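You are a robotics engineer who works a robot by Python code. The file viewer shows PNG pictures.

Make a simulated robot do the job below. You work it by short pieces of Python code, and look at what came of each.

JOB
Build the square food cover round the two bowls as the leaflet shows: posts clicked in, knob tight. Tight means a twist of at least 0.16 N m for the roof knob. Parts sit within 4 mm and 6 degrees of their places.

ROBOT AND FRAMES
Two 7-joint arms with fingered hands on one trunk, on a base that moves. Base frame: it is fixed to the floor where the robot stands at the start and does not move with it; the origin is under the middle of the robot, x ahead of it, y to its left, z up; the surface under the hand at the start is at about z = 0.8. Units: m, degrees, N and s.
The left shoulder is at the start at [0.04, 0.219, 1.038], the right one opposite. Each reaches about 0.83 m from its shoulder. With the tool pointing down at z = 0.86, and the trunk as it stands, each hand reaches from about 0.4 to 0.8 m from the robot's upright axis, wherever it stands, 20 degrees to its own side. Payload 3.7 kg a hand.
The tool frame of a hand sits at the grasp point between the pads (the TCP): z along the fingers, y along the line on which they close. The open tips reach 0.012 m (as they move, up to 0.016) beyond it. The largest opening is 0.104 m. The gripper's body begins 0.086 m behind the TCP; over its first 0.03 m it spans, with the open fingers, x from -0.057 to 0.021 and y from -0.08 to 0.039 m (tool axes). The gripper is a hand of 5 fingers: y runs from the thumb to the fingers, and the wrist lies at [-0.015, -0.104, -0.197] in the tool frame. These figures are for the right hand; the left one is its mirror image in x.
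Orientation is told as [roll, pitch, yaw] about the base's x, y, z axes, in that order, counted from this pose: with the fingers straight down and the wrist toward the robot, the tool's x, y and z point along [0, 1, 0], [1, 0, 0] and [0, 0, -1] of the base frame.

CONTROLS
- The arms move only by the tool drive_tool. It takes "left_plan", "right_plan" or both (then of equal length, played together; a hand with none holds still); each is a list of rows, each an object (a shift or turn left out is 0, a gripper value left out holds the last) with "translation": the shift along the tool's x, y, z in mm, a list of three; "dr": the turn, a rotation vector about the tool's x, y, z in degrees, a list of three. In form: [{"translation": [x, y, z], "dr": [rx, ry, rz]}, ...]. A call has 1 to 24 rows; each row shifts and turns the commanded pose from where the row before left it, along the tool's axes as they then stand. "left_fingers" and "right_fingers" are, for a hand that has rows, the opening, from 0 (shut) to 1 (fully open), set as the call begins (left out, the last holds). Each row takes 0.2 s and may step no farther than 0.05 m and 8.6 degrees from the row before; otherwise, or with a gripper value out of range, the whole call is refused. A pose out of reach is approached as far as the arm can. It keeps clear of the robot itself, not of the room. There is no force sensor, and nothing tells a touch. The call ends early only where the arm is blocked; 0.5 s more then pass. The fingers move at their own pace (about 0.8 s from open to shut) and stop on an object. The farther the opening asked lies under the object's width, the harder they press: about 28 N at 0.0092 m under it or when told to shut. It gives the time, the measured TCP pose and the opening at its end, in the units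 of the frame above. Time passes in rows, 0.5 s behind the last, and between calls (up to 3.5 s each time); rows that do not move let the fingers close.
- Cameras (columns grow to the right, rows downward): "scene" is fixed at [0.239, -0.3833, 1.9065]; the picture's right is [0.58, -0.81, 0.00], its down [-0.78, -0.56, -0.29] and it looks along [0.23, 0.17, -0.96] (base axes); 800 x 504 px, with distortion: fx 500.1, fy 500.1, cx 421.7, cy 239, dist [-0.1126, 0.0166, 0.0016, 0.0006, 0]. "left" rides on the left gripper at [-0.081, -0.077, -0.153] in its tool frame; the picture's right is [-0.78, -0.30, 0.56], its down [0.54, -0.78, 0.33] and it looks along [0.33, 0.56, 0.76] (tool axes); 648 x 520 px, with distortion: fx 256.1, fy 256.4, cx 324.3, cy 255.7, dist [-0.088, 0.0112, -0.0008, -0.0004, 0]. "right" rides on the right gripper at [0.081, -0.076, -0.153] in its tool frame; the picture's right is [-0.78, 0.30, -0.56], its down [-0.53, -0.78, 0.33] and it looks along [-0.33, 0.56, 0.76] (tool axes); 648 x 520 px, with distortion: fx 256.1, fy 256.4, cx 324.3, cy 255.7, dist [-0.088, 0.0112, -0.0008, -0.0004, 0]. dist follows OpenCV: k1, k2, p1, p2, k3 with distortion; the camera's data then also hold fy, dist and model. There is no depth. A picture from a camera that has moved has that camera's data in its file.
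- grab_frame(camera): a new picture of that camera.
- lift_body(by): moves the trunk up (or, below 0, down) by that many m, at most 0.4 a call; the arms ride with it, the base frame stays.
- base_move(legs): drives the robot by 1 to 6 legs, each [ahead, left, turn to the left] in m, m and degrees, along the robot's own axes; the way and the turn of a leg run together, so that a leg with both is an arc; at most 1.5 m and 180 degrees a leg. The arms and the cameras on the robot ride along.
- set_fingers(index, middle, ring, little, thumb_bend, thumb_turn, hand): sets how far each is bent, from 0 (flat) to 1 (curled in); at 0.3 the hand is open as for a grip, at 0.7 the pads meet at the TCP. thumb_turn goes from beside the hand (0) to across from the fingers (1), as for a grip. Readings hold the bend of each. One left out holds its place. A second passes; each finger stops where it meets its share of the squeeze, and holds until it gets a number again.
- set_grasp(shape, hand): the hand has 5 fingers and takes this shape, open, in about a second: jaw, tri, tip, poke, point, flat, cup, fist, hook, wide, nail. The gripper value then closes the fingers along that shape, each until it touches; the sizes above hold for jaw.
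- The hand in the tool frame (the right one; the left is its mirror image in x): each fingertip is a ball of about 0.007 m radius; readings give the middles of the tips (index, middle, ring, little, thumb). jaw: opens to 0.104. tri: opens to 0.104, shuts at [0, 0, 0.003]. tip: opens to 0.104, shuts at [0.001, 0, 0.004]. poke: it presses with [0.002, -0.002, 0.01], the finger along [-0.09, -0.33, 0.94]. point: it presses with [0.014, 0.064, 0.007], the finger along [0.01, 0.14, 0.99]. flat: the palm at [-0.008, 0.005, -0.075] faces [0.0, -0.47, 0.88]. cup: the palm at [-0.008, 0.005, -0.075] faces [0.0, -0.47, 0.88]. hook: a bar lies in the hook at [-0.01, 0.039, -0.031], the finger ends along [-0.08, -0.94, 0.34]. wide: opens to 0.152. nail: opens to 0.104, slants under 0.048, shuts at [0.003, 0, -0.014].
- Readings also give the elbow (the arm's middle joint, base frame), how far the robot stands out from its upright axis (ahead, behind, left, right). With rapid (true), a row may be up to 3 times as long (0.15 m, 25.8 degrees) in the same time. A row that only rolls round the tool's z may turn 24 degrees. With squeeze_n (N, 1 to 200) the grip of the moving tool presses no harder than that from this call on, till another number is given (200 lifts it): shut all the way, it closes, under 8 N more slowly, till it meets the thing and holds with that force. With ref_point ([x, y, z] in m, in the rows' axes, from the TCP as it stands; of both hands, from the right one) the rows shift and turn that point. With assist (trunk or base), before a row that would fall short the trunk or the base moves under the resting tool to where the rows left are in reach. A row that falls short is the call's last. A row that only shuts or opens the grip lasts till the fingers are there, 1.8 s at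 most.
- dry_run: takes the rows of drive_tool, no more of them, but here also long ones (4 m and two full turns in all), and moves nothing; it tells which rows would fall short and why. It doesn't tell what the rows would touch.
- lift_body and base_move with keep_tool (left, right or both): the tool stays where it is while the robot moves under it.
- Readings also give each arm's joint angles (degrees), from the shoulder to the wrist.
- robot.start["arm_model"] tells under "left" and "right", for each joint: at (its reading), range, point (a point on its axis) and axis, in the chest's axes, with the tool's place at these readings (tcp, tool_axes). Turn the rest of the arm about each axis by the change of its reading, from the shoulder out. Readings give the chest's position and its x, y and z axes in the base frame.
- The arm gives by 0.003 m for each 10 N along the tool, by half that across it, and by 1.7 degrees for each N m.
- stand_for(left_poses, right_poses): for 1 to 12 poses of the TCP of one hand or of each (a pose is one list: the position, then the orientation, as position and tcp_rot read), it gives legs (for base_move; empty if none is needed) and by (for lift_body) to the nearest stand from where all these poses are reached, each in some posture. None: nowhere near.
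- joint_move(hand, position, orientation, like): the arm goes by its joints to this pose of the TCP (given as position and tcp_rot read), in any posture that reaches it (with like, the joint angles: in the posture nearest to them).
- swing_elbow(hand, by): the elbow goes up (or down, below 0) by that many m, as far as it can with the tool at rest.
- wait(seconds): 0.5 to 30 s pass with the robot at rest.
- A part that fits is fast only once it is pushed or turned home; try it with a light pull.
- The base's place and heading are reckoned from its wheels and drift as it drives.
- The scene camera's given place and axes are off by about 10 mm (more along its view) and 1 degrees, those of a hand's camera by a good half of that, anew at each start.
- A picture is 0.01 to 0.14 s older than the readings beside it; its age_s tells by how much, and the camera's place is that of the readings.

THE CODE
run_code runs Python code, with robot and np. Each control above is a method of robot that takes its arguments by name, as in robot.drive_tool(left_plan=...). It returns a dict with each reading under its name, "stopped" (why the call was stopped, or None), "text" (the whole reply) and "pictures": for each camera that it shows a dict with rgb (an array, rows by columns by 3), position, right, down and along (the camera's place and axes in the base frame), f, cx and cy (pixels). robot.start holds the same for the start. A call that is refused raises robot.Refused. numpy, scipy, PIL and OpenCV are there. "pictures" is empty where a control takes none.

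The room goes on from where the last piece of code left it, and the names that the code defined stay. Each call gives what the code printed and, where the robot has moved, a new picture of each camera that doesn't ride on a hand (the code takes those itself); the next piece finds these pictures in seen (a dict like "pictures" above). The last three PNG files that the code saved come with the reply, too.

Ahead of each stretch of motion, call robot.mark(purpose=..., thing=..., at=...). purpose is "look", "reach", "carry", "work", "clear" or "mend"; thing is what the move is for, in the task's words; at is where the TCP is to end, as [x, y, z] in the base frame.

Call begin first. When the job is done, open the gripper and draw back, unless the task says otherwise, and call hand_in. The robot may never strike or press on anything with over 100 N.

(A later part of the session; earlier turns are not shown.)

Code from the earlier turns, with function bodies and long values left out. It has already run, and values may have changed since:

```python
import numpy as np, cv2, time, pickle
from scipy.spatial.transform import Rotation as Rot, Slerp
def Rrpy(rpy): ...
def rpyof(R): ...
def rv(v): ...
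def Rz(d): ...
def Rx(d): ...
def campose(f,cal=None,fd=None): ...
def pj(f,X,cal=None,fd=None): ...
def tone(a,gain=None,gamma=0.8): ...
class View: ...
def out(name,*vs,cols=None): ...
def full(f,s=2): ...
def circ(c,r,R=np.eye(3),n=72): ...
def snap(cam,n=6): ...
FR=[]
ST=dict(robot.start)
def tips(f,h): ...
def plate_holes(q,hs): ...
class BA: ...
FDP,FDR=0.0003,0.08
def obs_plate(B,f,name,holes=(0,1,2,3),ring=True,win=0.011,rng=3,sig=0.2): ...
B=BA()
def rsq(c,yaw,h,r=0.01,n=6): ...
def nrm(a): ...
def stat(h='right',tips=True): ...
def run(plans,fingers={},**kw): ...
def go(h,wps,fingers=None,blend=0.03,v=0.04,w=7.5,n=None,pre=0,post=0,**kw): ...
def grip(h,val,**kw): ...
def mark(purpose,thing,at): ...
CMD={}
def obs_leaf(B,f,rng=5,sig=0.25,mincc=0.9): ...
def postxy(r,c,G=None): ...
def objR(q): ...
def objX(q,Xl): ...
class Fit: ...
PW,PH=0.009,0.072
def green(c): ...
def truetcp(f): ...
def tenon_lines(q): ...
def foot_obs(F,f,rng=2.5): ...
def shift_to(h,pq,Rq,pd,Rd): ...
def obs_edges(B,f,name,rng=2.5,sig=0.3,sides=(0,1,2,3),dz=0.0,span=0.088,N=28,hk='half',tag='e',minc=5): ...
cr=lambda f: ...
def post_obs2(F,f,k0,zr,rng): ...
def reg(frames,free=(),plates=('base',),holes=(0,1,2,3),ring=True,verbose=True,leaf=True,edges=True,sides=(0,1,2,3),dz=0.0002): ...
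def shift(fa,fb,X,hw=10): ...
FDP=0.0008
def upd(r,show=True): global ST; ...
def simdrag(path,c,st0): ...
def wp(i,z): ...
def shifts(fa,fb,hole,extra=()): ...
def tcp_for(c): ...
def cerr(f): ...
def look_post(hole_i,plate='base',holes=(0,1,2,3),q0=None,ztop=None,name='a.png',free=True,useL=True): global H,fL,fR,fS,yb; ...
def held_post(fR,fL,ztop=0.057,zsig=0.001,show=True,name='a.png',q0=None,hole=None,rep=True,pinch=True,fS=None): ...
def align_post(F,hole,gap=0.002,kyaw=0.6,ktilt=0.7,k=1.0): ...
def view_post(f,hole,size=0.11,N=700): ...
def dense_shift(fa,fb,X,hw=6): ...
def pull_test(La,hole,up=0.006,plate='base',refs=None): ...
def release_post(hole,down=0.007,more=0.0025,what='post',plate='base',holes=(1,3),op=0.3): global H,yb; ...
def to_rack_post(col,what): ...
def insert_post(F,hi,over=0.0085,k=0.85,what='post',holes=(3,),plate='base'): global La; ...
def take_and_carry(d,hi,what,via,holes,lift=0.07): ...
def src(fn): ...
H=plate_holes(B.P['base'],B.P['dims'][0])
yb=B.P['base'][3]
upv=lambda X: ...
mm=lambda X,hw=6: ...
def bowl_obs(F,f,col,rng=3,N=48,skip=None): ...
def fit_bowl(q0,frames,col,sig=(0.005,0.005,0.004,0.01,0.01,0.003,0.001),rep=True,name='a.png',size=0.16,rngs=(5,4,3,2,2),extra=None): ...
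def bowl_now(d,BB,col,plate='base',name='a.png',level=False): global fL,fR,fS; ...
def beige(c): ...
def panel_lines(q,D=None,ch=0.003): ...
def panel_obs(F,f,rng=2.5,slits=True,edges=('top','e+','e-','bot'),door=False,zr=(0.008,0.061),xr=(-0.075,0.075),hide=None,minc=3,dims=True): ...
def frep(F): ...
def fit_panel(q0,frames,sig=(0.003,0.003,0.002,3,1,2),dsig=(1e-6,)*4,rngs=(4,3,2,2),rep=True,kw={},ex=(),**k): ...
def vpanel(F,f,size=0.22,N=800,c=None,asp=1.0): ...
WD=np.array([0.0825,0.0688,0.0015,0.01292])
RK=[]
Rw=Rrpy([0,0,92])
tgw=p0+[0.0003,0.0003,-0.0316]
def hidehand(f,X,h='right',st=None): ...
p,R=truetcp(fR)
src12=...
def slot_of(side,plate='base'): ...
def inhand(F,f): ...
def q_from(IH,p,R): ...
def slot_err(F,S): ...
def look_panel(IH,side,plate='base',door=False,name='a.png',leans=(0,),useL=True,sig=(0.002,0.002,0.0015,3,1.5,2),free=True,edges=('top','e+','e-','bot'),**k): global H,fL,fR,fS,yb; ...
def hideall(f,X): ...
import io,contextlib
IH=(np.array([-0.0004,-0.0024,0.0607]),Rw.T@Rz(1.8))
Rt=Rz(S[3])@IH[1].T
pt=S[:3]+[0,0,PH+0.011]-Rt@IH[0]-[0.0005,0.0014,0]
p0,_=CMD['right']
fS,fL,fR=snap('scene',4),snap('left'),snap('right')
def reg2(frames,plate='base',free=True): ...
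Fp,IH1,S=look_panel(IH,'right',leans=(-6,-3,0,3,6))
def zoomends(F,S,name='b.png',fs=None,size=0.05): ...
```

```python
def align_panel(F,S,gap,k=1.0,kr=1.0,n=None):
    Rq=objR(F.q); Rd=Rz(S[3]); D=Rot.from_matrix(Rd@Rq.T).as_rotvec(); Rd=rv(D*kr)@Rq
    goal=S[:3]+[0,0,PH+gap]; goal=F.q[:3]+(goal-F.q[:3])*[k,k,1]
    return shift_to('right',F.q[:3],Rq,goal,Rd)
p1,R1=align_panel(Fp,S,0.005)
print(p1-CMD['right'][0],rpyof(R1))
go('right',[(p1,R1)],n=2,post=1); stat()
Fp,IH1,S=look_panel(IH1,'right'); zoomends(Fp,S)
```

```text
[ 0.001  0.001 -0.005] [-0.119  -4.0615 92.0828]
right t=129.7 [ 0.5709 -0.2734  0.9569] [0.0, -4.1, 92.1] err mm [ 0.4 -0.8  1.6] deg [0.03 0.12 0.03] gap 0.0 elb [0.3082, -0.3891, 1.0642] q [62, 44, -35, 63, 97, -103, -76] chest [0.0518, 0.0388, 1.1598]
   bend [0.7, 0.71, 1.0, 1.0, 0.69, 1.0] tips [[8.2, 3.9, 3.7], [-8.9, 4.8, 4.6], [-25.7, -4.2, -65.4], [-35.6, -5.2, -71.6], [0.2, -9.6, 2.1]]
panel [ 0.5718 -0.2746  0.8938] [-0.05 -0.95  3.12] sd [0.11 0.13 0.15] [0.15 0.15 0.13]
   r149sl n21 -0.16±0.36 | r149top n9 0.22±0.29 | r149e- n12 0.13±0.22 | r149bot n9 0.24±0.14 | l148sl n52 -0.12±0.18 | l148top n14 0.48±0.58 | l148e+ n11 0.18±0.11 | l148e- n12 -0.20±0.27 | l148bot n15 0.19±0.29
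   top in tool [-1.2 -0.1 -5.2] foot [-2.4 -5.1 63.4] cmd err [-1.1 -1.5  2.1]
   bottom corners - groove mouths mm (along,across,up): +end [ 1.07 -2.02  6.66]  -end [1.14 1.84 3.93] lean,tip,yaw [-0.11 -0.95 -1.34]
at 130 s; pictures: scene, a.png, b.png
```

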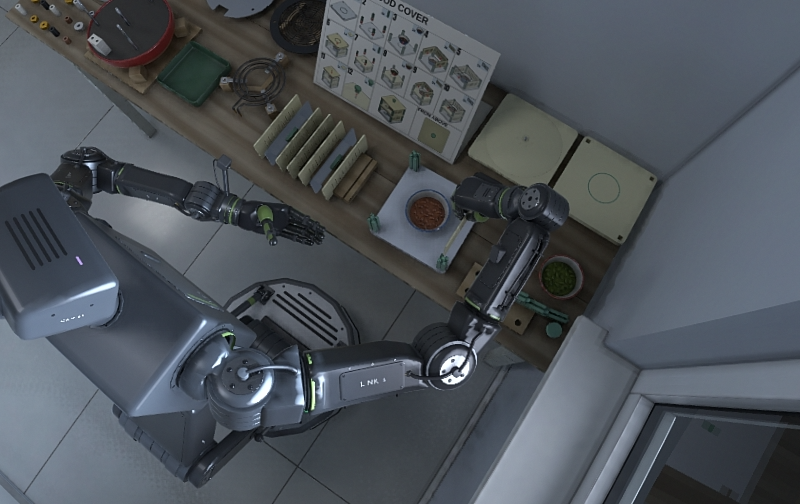

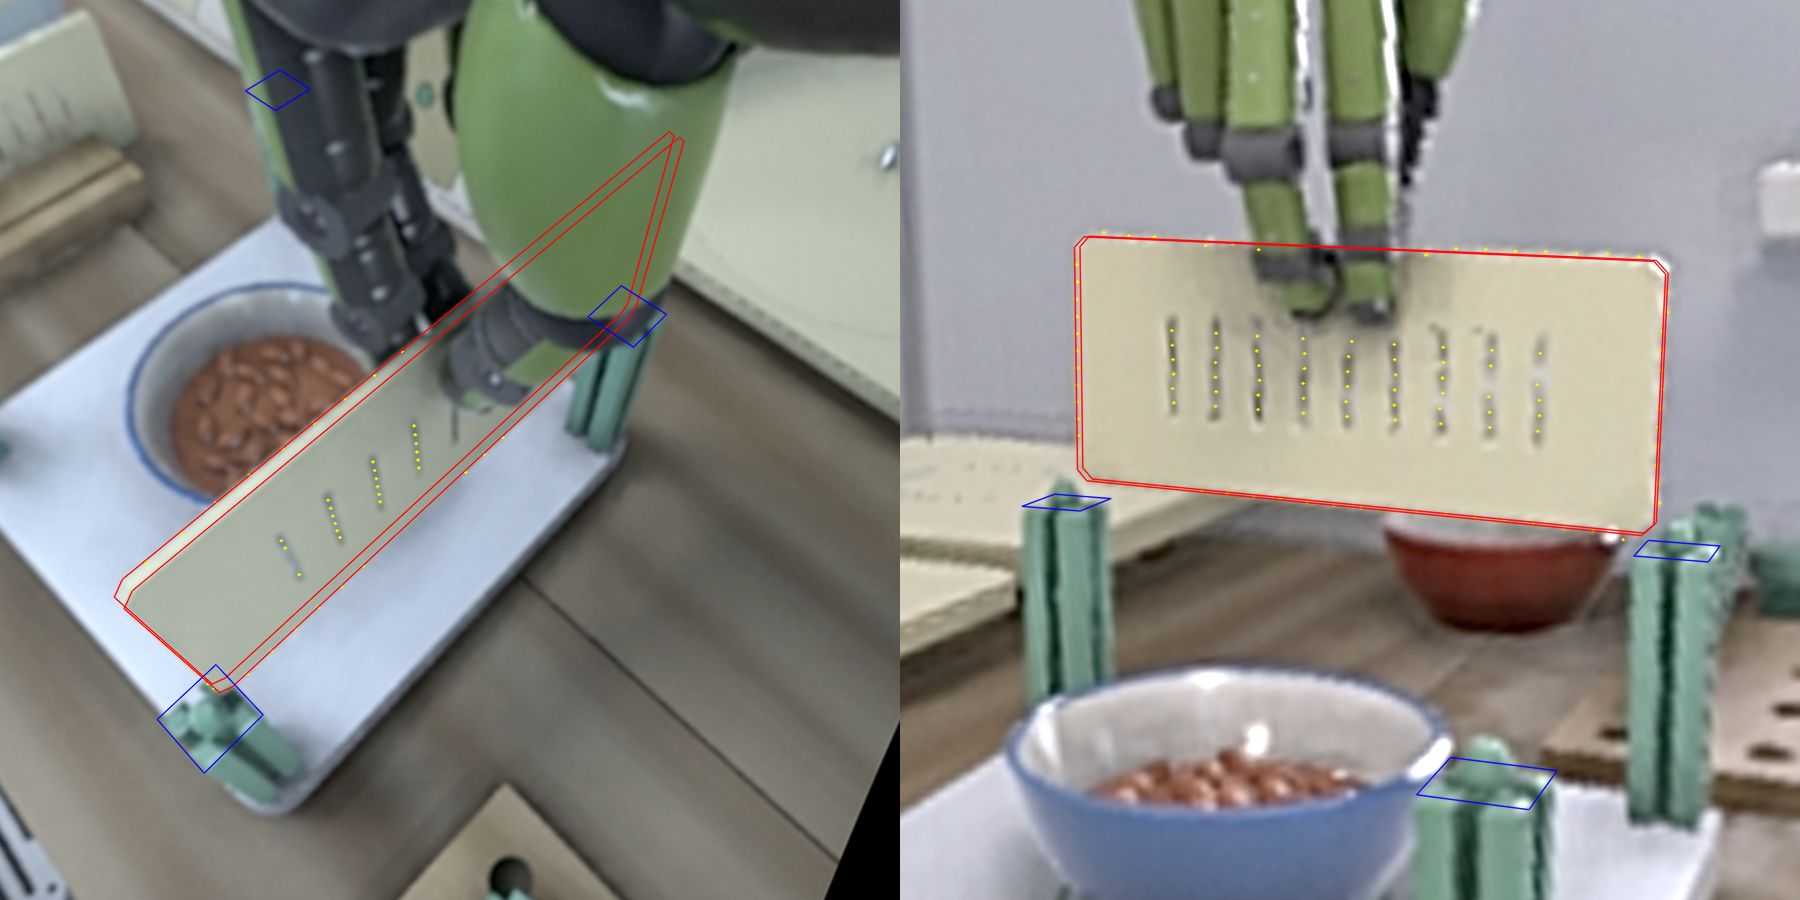

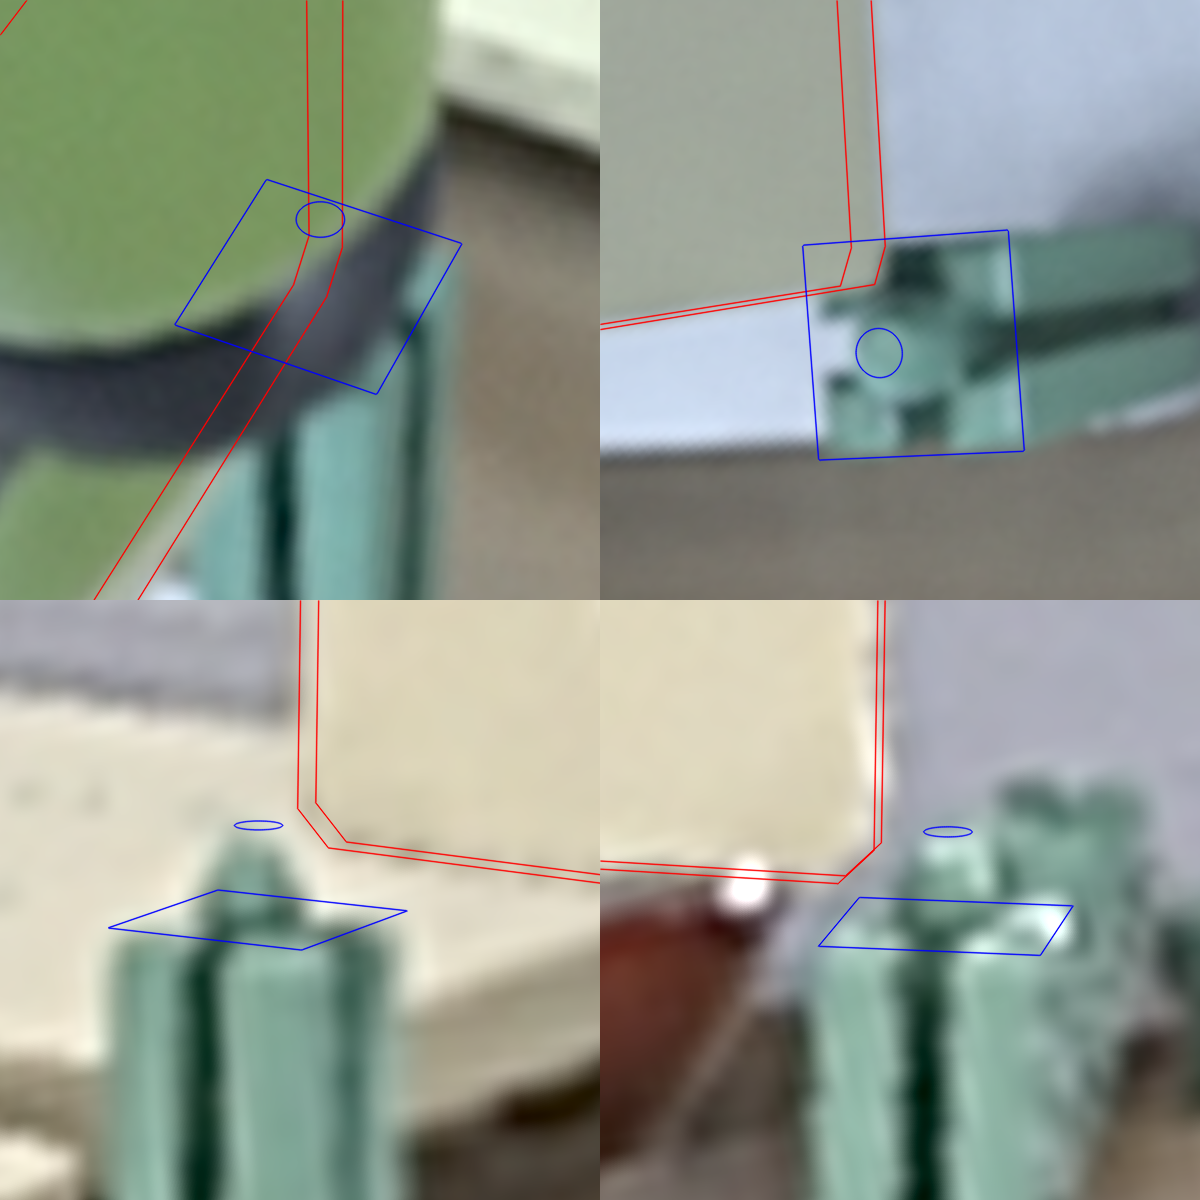

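```python
fR2=snap('right')
def crop(f,x0,y0,x1,y1,s=4): return tone(cv2.resize(f['img'][y0:y1,x0:x1],None,fx=s,fy=s,interpolation=cv2.INTER_CUBIC))
ims=[crop(f,180,225,400,385) for f in (FR[140],FR[146],FR[149],fR2)]
for im in ims:
    for x in range(0,880,80): cv2.line(im,(x,0),(x,640),(255,0,0),1)
    for y in range(0,640,80): cv2.line(im,(0,y),(880,y),(255,0,0),1)
out('a.png',*ims,cols=2); print(ST['clock'])
```

```text
129.7
at 130 s; pictures: a.png
```

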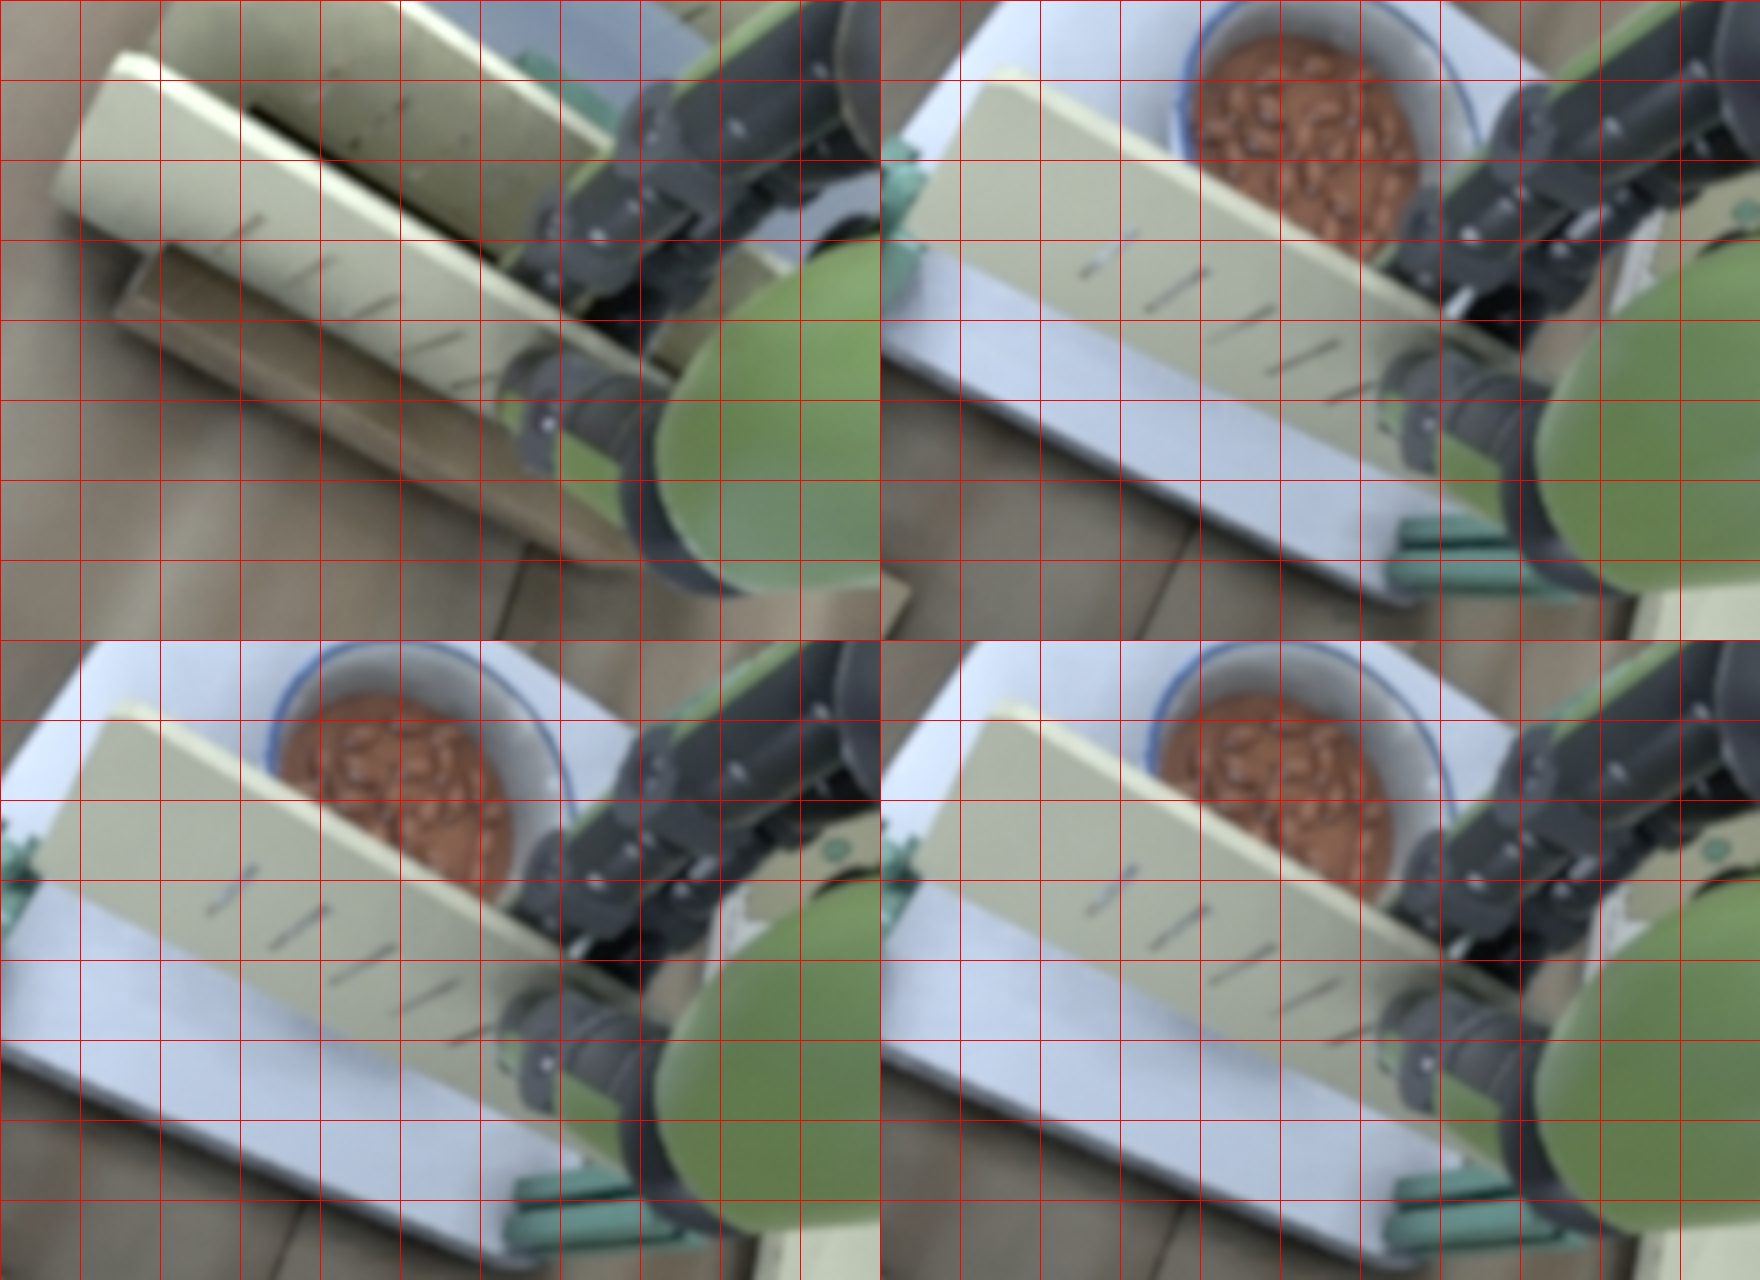

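```python
p1,R1=align_panel(Fp,S,0.003,k=0.9,kr=0.9)
print(p1-CMD['right'][0],rpyof(R1))
go('right',[(p1,R1)],n=2); stat()
Fp,IH1,S=look_panel(IH1,'right'); zoomends(Fp,S)
```

```text
[-0.0001 -0.0001 -0.0023] [ 0.7382 -4.1359 93.2296]
right t=130.5 [ 0.5701 -0.2713  0.953 ] [0.8, -4.4, 93.5] err mm [-0.3  1.4 -0. ] deg [0.26 0.08 0.28] gap 0.0 elb [0.3132, -0.3874, 1.0609] q [62, 43, -35, 61, 97, -104, -78] chest [0.052, 0.039, 1.1598]
   bend [0.7, 0.71, 1.0, 1.0, 0.69, 1.0] tips [[8.2, 3.9, 3.7], [-8.9, 4.8, 4.6], [-25.7, -4.2, -65.4], [-35.6, -5.2, -71.6], [0.2, -9.6, 2.1]]
panel [ 0.5705 -0.2737  0.8909] [0.09 0.   4.41] sd [0.11 0.13 0.14] [0.15 0.14 0.13]
   r153sl n18 -0.14±0.26 | r153top n8 0.18±0.24 | r153e- n10 0.20±0.12 | r153bot n9 0.19±0.18 | l152sl n54 -0.10±0.18 | l152top n14 0.50±0.47 | l152e+ n10 0.19±0.11 | l152e- n12 0.05±0.13 | l152bot n17 0.10±0.54
   top in tool [-0.4 -0.5 -5.7] foot [-1.4 -5.8 62.9] cmd err [-0.4 -0.3  1. ]
   bottom corners - groove mouths mm (along,across,up): +end [-0.07  0.79  2.35]  -end [-0.07  0.9   2.33] lean,tip,yaw [ 0.09 -0.01 -0.04]
at 130 s; pictures: scene, a.png, b.png
```

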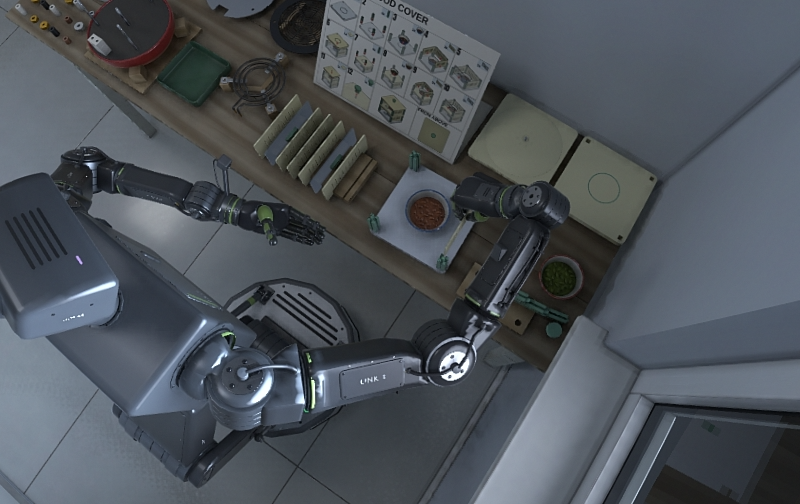

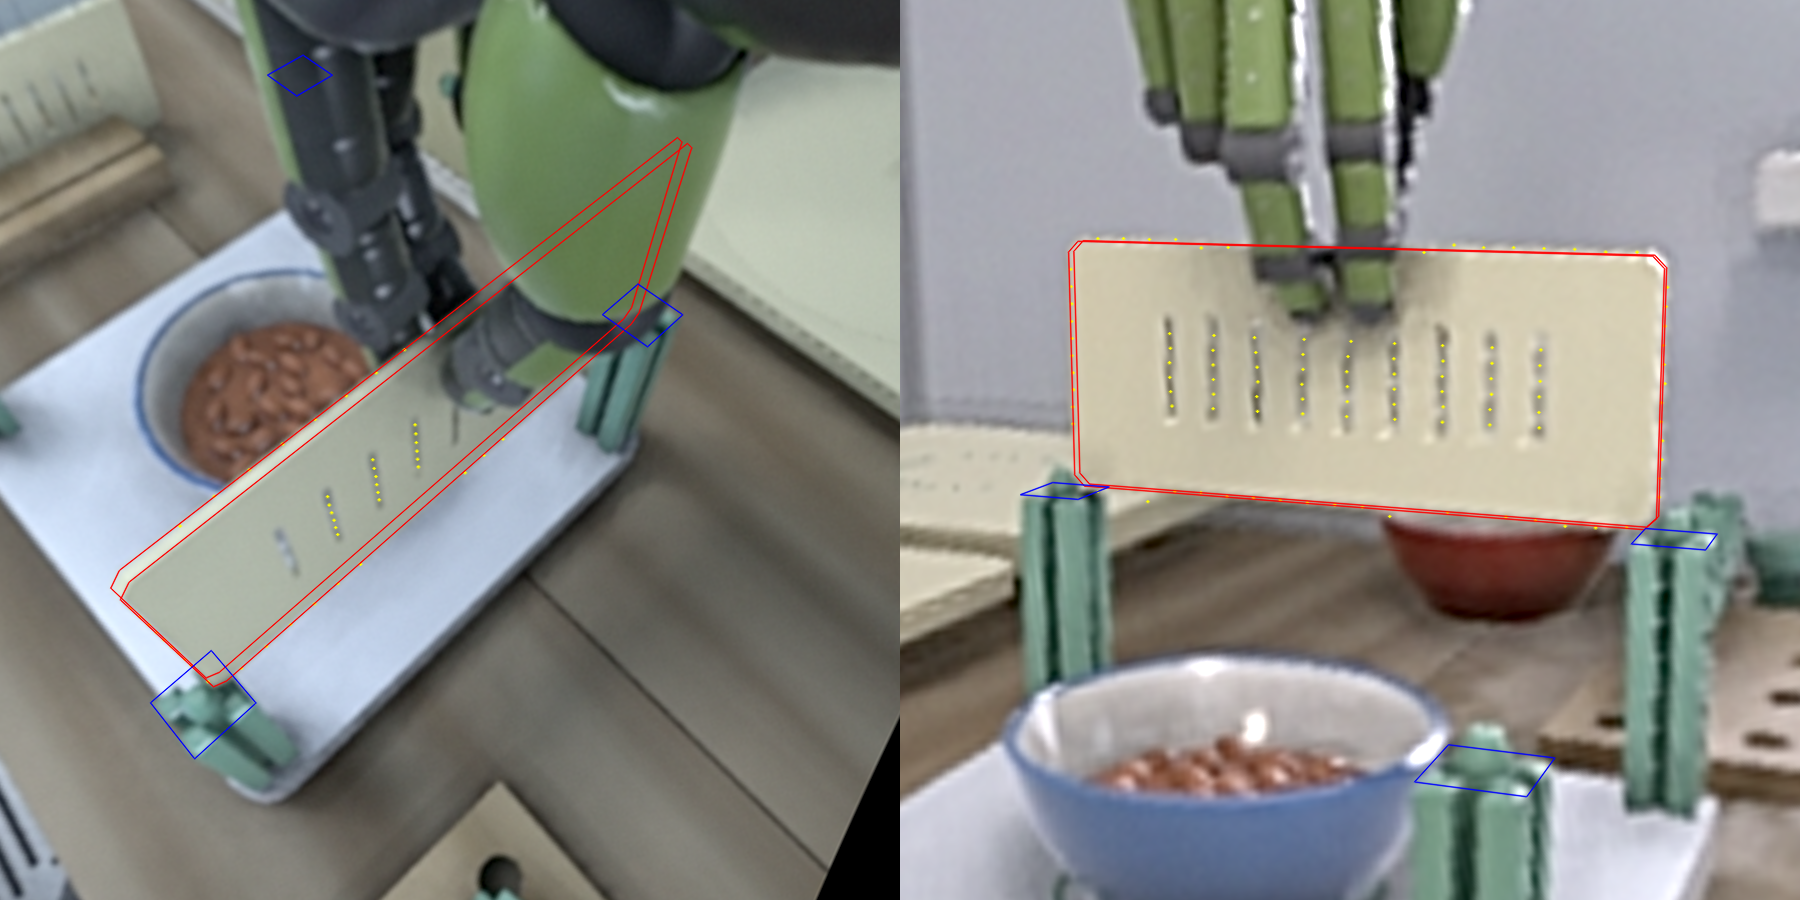

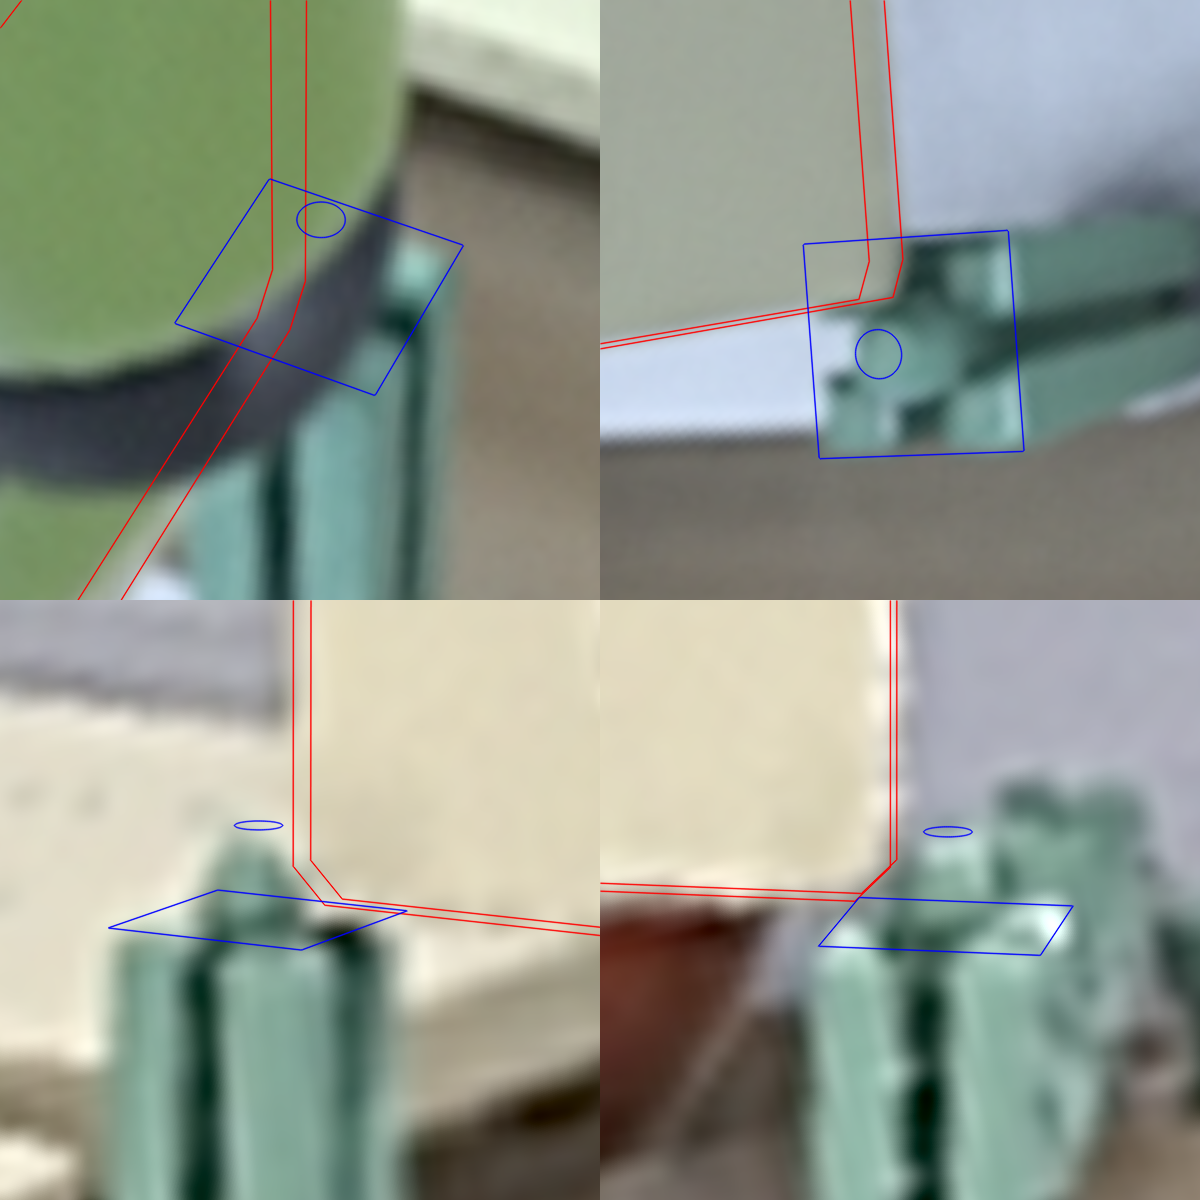

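```python
def enter_panel(F,S,what,depth=0.007,k=0.9,kr=0.7):
    h0=F.q[2]-S[2]-PH
    p1,R1=align_panel(F,S,min(h0,0.0022),k=k,kr=kr); h1=min(h0,0.0022)
    mark('work','slide the %s down the grooves'%what,p1-[0,0,h1+PH])
    run({'right':[(p1,R1)]+[(p1-[0,0,z],R1) for z in np.linspace(0,h1+depth,4)[1:]]}); stat('right',False)
enter_panel(Fp,S,'first wall')
Fp,IH2,S=look_panel(IH1,'right',zr=(0.012,0.061)); zoomends(Fp,S)
```

```text
right t=131.6 [ 0.5717 -0.2714  0.944 ] [0.8, -4.4, 93.5] err mm [1.2 1.9 0.3] deg [0.33 0.08 0.25] gap 0.0 elb [0.3085, -0.3835, 1.0621] q [62, 43, -36, 61, 97, -104, -79] chest [0.052, 0.039, 1.1598]
panel [ 0.5711 -0.2744  0.8822] [0.08 0.17 5.11] sd [0.1  0.11 0.13] [0.13 0.14 0.13]
   r156sl n20 -0.13±0.24 | r156top n9 0.13±0.28 | r156e- n10 0.40±0.20 | r156bot n13 0.12±0.21 | l155sl n53 -0.10±0.21 | l155top n13 0.60±0.41 | l155e+ n10 0.16±0.11 | l155e- n12 -0.00±0.17 | l155bot n20 -0.00±0.07
   top in tool [-1.  -1.2 -8.1] foot [-1.8 -6.4 60.5] cmd err [-0.3  0.5 -0.6]
   bottom corners - groove mouths mm (along,across,up): +end [ 0.31  0.97 -6.47]  -end [ 0.32 -0.82 -6.  ] lean,tip,yaw [0.09 0.16 0.62]
at 132 s; pictures: scene, a.png, b.png
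```

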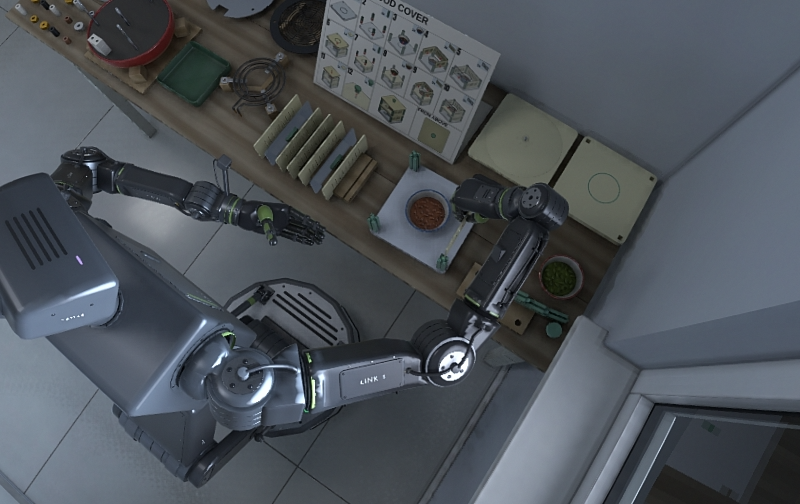

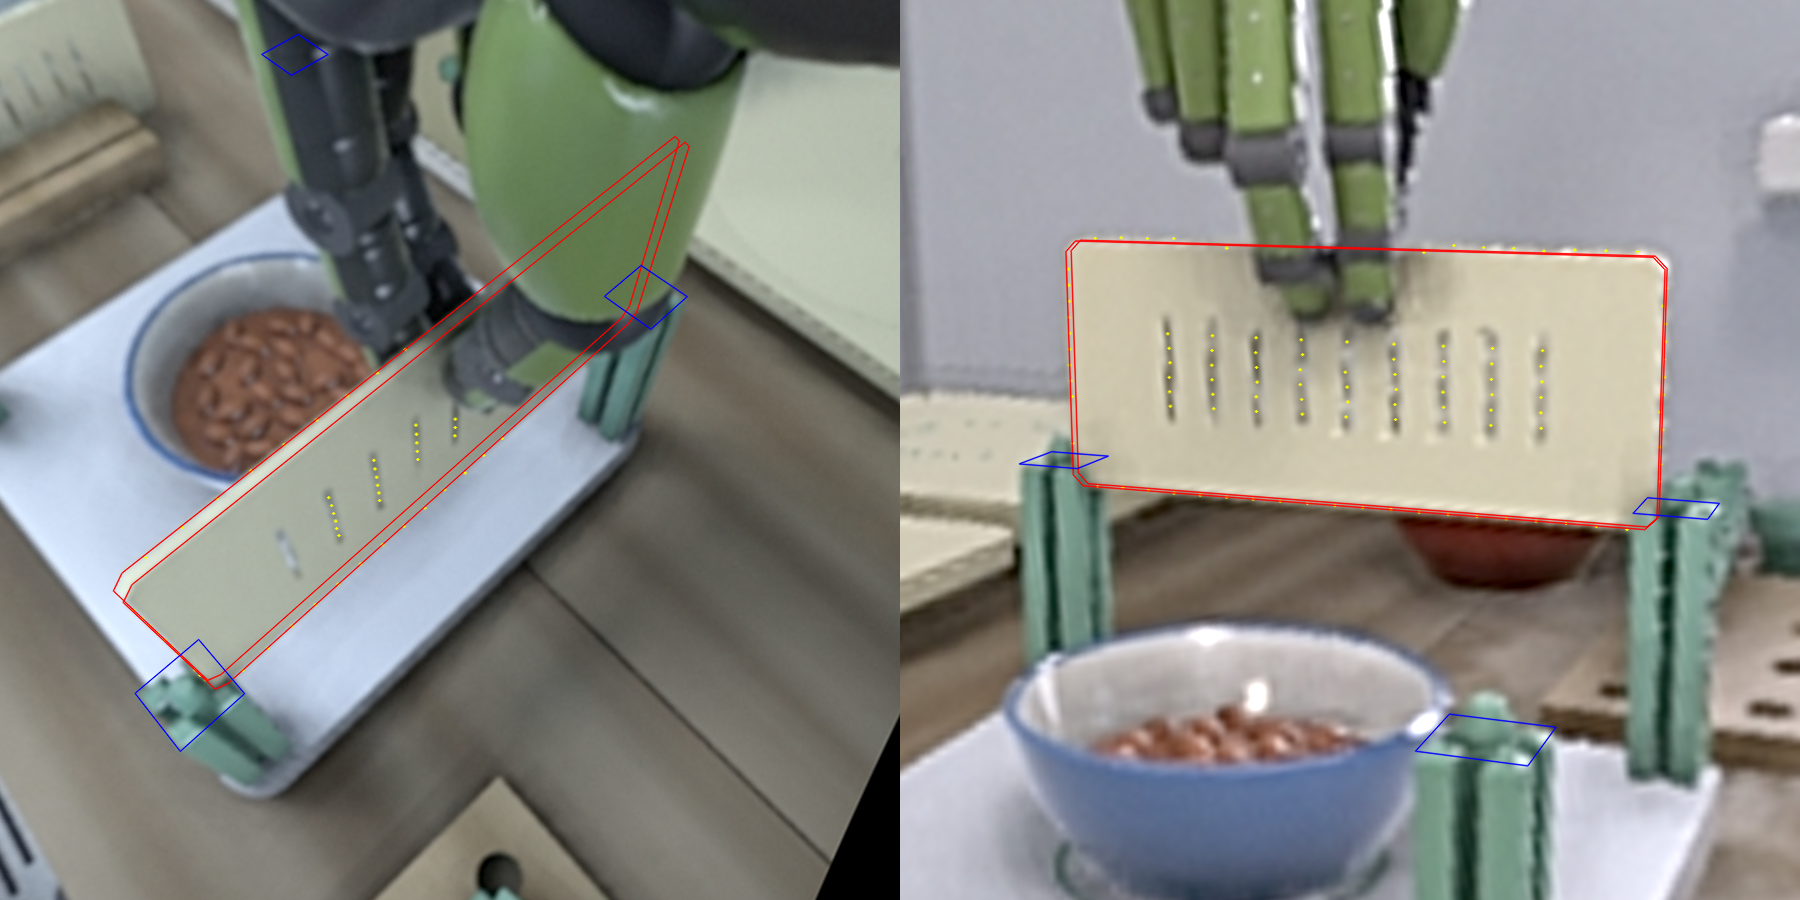

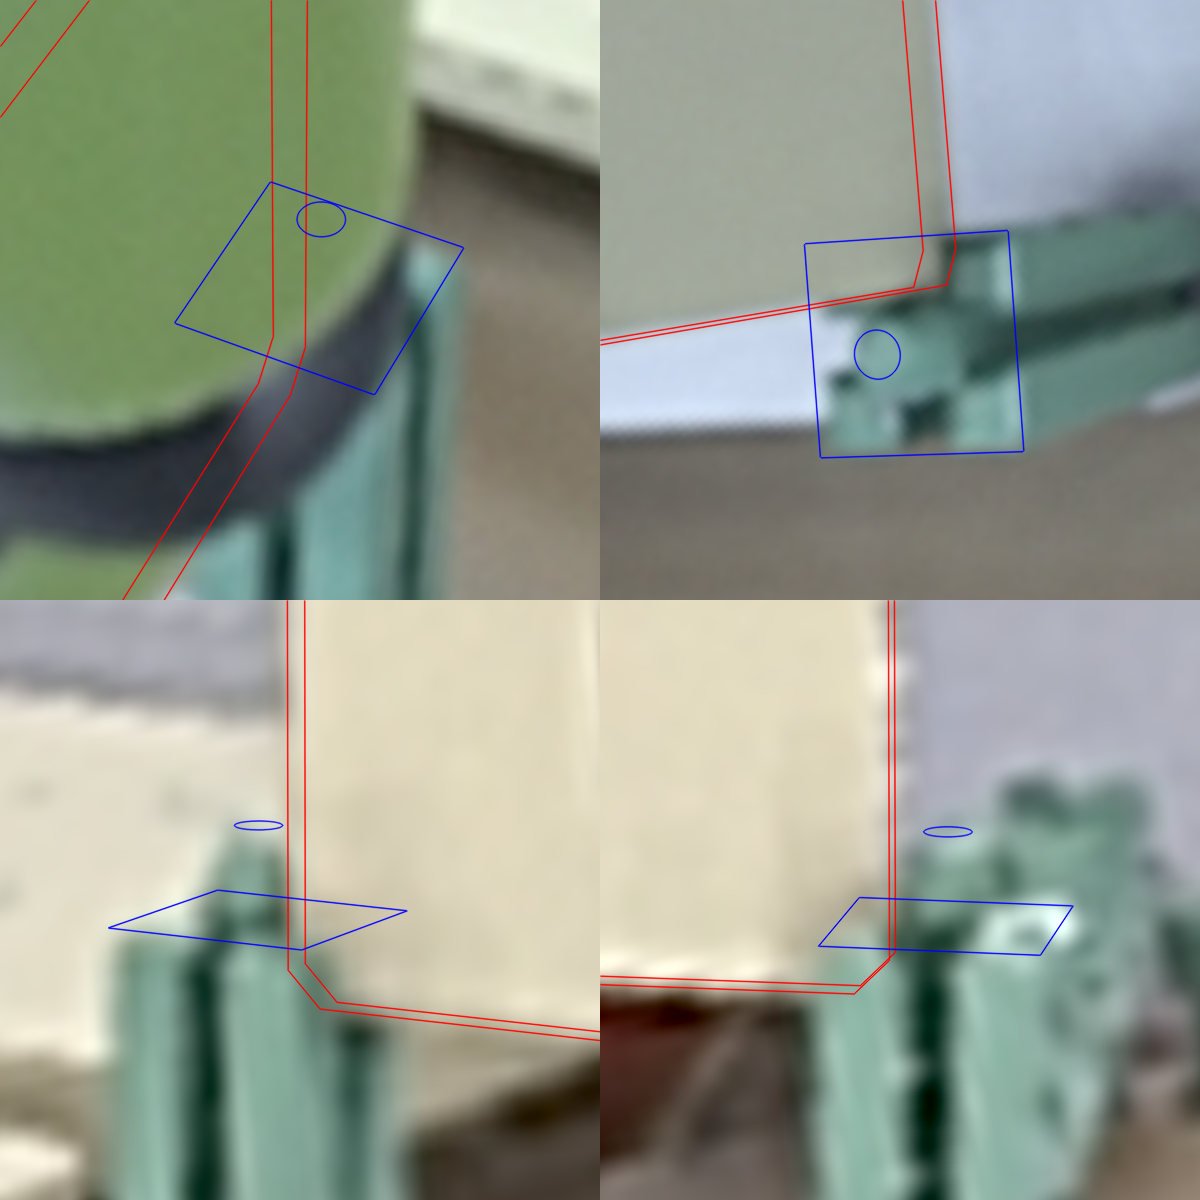

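```python
def slide_panel(F,S,over=0.0008):
    p0,Rc_=CMD['right']; dz=F.q[2]-S[2]+over
    go('right',[(p0-[0,0,dz-0.006],Rc_,0.014),(p0-[0,0,dz],Rc_,0.006)],blend=0); stat()
slide_panel(Fp,S)
Fp,IH2,S=look_panel(IH1,'right',edges=('top','bot')); print(B.P['base'])
```

```text
right t=133.3 [ 0.5703 -0.2724  0.8802] [0.8, -4.4, 93.5] err mm [-0.2  0.9  1.6] deg [0.33 0.08 0.25] gap 0.0 elb [0.3022, -0.3804, 1.0348] q [56, 41, -36, 58, 94, -99, -85] chest [0.0515, 0.0391, 1.1598]
   bend [0.7, 0.71, 1.0, 1.0, 0.69, 1.0] tips [[8.2, 3.9, 3.7], [-8.9, 4.8, 4.6], [-25.7, -4.2, -65.4], [-35.6, -5.2, -71.6], [0.2, -9.6, 2.1]]
panel [ 0.5705 -0.2744  0.8185] [0.02 0.11 5.21] sd [0.23 0.13 0.28] [0.13 0.31 0.17]
   r159sl n7 -0.04±0.49 | r159top n8 -0.04±0.15 | r159bot n13 0.08±0.24 | l158sl n43 0.00±0.15 | l158top n9 0.27±0.50 | l158bot n5 -0.42±1.10
   top in tool [-0.6 -1.  -7.5] foot [-1.4 -6.2 61.1] cmd err [-0.6  0.4  1.3]
   bottom corners - groove mouths mm (along,across,up): +end [ -0.19   1.26 -70.13]  -end [ -0.17  -1.01 -69.83] lean,tip,yaw [0.03 0.11 0.79]
[ 0.564  -0.1879  0.818   4.4234]
at 133 s; pictures: scene, a.png
```

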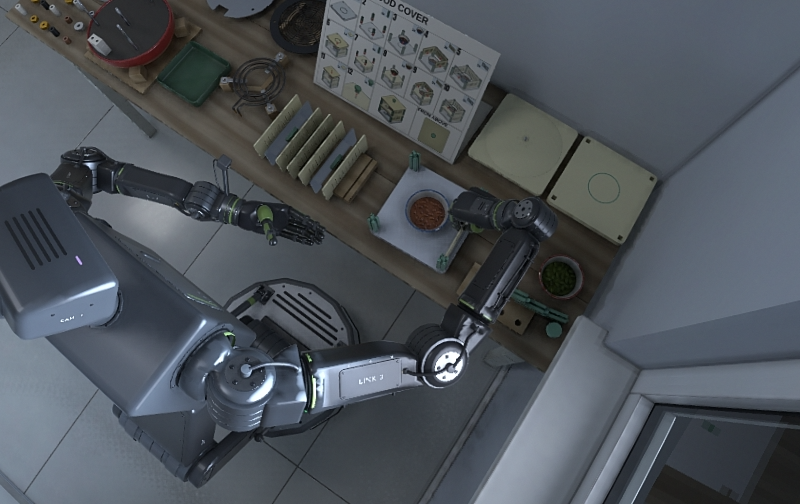

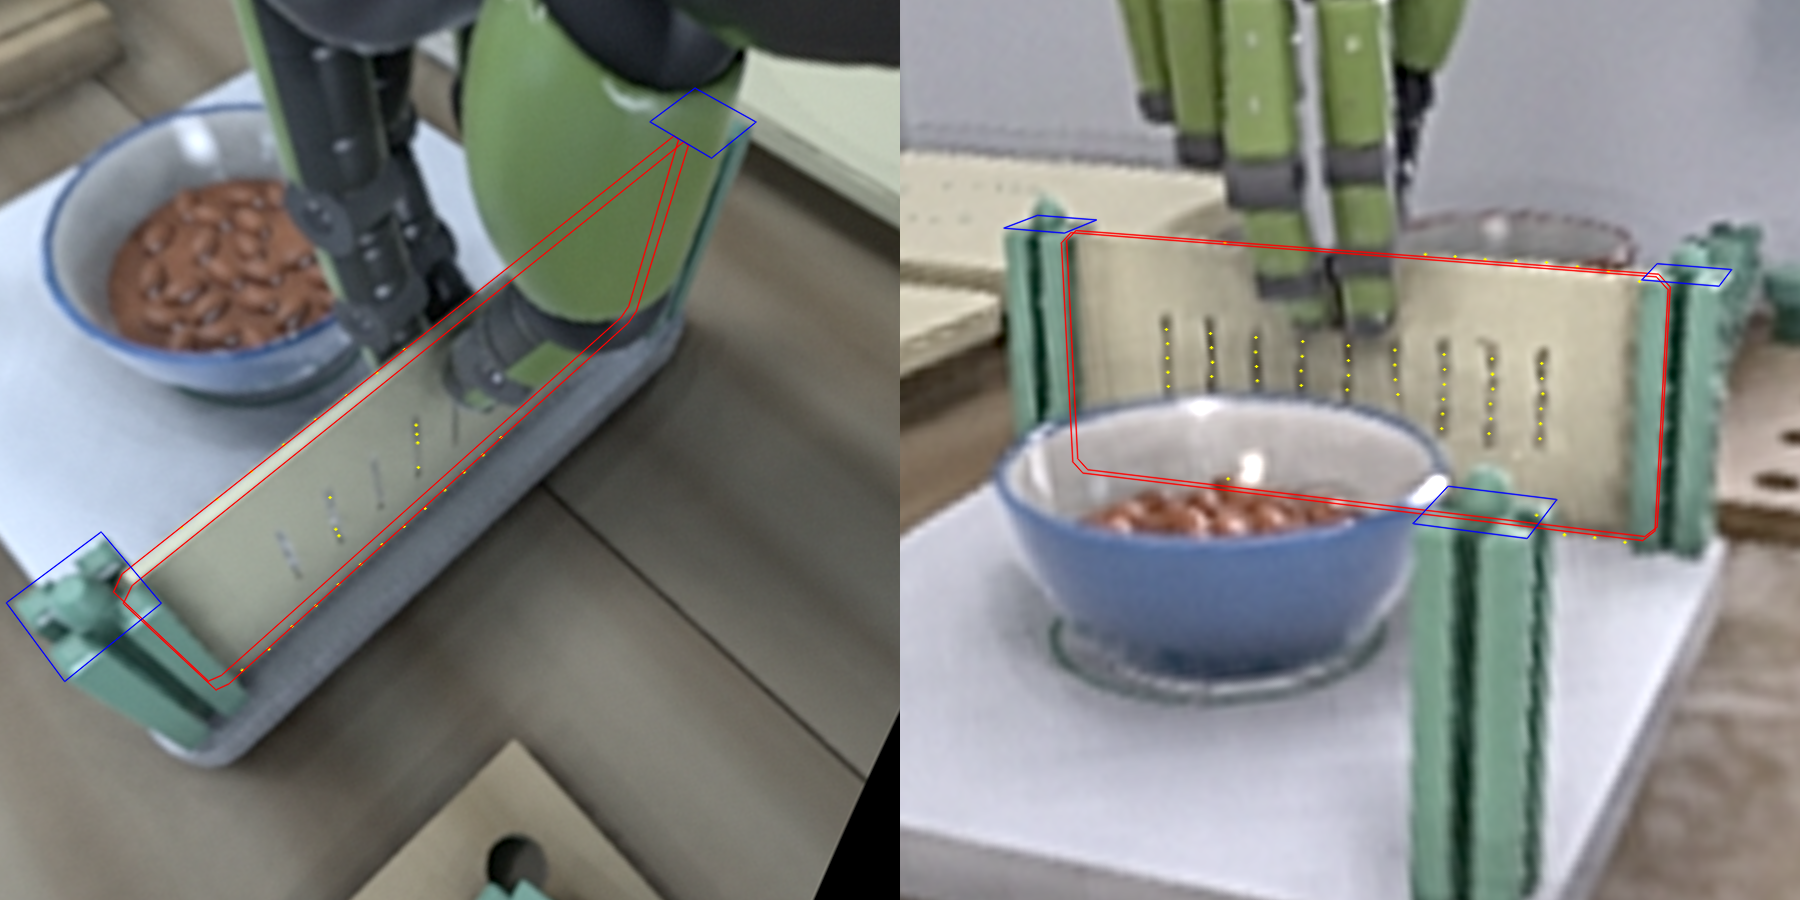

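```python
src13='''
PL={}
def post_world(qb,ql,i):
    h=plate_holes(qb,B.P['dims'][0])[i]
    return np.r_[h+Rz(qb[3])@[ql[0],ql[1],0],ql[2],ql[3],qb[3]+ql[4]]
class Ad:
    def __init__(s,b,tag,deps,toq): s.b=b; s.tag=tag; s.deps=deps; s.toq=toq; s.k=0; s.n=0
    @property
    def q(s): return s.toq(*[s.b.P[d] for d in s.deps])
    def add(s,tag,f,fn,uv,n,sig):
        s.k+=1
        if len(uv)>=3: s.b.ob('%s%s#%d'%(s.tag,tag,s.k),f,s.deps,lambda *a,fn=fn:fn(s.toq(*a)),uv,n,sig); s.n+=len(uv)
def bfit(b,name):
    """a Fit that shows the observations of one thing"""
    F=Fit(b.P[name],np.ones(len(b.P[name]))); F.sd=b.sd.get(name,np.zeros(len(b.P[name])))
    for (i,key),o in b.obs.items():
        if list(o[1])==[name]: F.add(key.split('#')[0][len(name):],o[0],o[2],o[3],o[4],o[5])
    return F
def joint(frames,plate='base',free=True,extra=None,add=None,posts=(0,1,2,3),pfree=False,rngs=(3.5,2.5,2,2),edges=True,ring=False,holes=(),dz=0.0002,b=None,zr=(0.01,0.062),others=()):
    if b is None:
        b=BA(); b.warm=True
        for k in B.P:
            if not k.startswith('fd'): b.P[k]=B.P[k].copy()
    fr=[]
    if free: b.pri[plate]=(b.P[plate].copy(),np.array([0.003,0.003,dz,1.5])); fr.append(plate)
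    pls=[(plate,i) for i in posts]+list(others)
    for nm,i in pls:
        k='%sP%d'%(nm,i); b.add(k,PL.get(k,np.zeros(5)),[0.0003,0.0003,0.6,0.6,3],mu=np.zeros(5))
        if pfree: fr.append(k)
    for k,(v,sg) in (extra or {}).items(): b.add(k,v,sg); fr.append(k)
    for f in frames:
        if f['cam']!='scene':
            b.add('dw%d'%f['id'],np.zeros(2),0.0004); fr.append('dw%d'%f['id'])
            if 'fd' in f: b.add('fd%d'%f['id'],f['fd'],[FDP]*3+[np.radians(FDR)]*3,mu=np.zeros(6))
    for r in rngs:
        b.obs={}
        for f in frames:
            if ring or holes: obs_plate(b,f,plate,holes=holes,ring=ring,win=0.013,rng=r)
            if edges: obs_edges(b,f,plate,rng=r)
            if f['cam']=='right': obs_leaf(b,f)
            if f['cam']!='scene':
                for nm,i in pls:
                    A=Ad(b,'%sP%d'%(nm,i),[nm,'%sP%d'%(nm,i),'dw%d'%f['id']],lambda qb,ql,w,i=i:np.r_[post_world(qb,ql,i),w[0],w[0],w[1],w[1]])
                    u=pj(f,A.q[:3]+[0,0,0.04])[0]
                    if 0<u[0]<648 and 0<u[1]<520: post_obs2(A,f,6,zr,min(r,2.5))
            if add: add(b,f,r)
        fix=[k for k in b.P if k not in fr and not k.startswith('fd')]
        b.solve(iters=2,fix=fix,verbose=False)
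    if free: B.P[plate]=b.P[plate].copy()
    if pfree:
        for nm,i in pls: PL['%sP%d'%(nm,i)]=b.P['%sP%d'%(nm,i)].copy()
    return b
'''
open('lib13.py','w').write(src13); exec(src13)
print(FDP,FDR)
IHW=(np.array([-0.0008,-0.0058,0.0615]),IH2[1].copy()); print(np.degrees(Rot.from_matrix(IHW[1]@(Rw.T@Rz(2)).T).as_rotvec()))
def to_panel(k,what,prev,via=(),op=0.15):
    """let go of prev, go to panel k of the rack and stop over its top edge"""
    global fR,fL
    top=objX(RK[k],[0,0,WD[1]]); hov=top+[0,0,0.02]+Rw@[0,0.0015,0]-[0.0005,0.0014,0]
    p0,Rc_=CMD['right']
    mark('clear',prev,p0+[0,0,0.04]); go('right',[(p0+[0,0,0.002],Rc_)],n=1,post=1,fingers=op)
    mark('reach',what,top-[0,0,0.008])
    zc=p0[2]+0.042
    wps=[(np.r_[p0[:2],zc],Rc_,0.022)]+list(via)+[(np.r_[hov[0],hov[1]-0.012,max(zc-0.03,0.922)],Rw,0.045),(hov,Rw,0.02)]
    go('right',wps,blend=[0.015]+[0.03]*len(via)+[0.015],w=8.3); stat()
    return hov
def see_rack(k,door=False):
    global fR,fL
    fR=snap('right')
    F=fit_panel(RK[k],[fR],sig=(0.003,0.003,0.0003,0.2,0.1,0.5),edges=('top','e+','e-'),hide=hidehand,door=door)
    p,R=truetcp(fR); d=R.T@(objX(F.q,[0,0,WD[1]])-p); print('top in tool',d*1000,'cmd err',cerr(fR)*1000)
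    out('a.png',vpanel(F,fR,0.22,900).ball(tips(fR,'right')[[0,1,4]]))
    return d
hov=to_panel(1,'second wall','first wall')
d=see_rack(1)
```

```text
0.0008 0.08
[ 4.3312 -0.6363 -1.8472]
right t=137.6 [0.5433 0.0294 0.8929] [0.3, 0.2, 92.2] err mm [ 1.4 -0.8 -1.9] deg [-0.21  0.29  0.2 ] gap 0.0158 elb [0.3545, -0.2584, 1.0037] q [56, 17, -48, 82, 77, -84, -44] chest [0.0532, 0.0393, 1.1628]
   bend [0.63, 0.63, 0.95, 0.96, 0.63, 1.0] tips [[8.4, 14.8, 4.7], [-7.1, 15.5, 3.5], [-24.9, -7.2, -54.7], [-35.6, -8.7, -61.1], [-0.3, -15.8, 2.7]]
panel [0.5423 0.0309 0.8059] [ 0.38 -0.03  1.75] sd [0.09 0.18 0.25] [0.17 0.09 0.18] 
   r160sl n28 -0.00±0.22 | r160top n11 -0.08±0.31 | r160e- n12 0.20±0.13
top in tool [ 0.8535  1.1472 18.1857] cmd err [ 1.3992 -0.7629 -1.902 ]
at 138 s; pictures: scene, a.png
```

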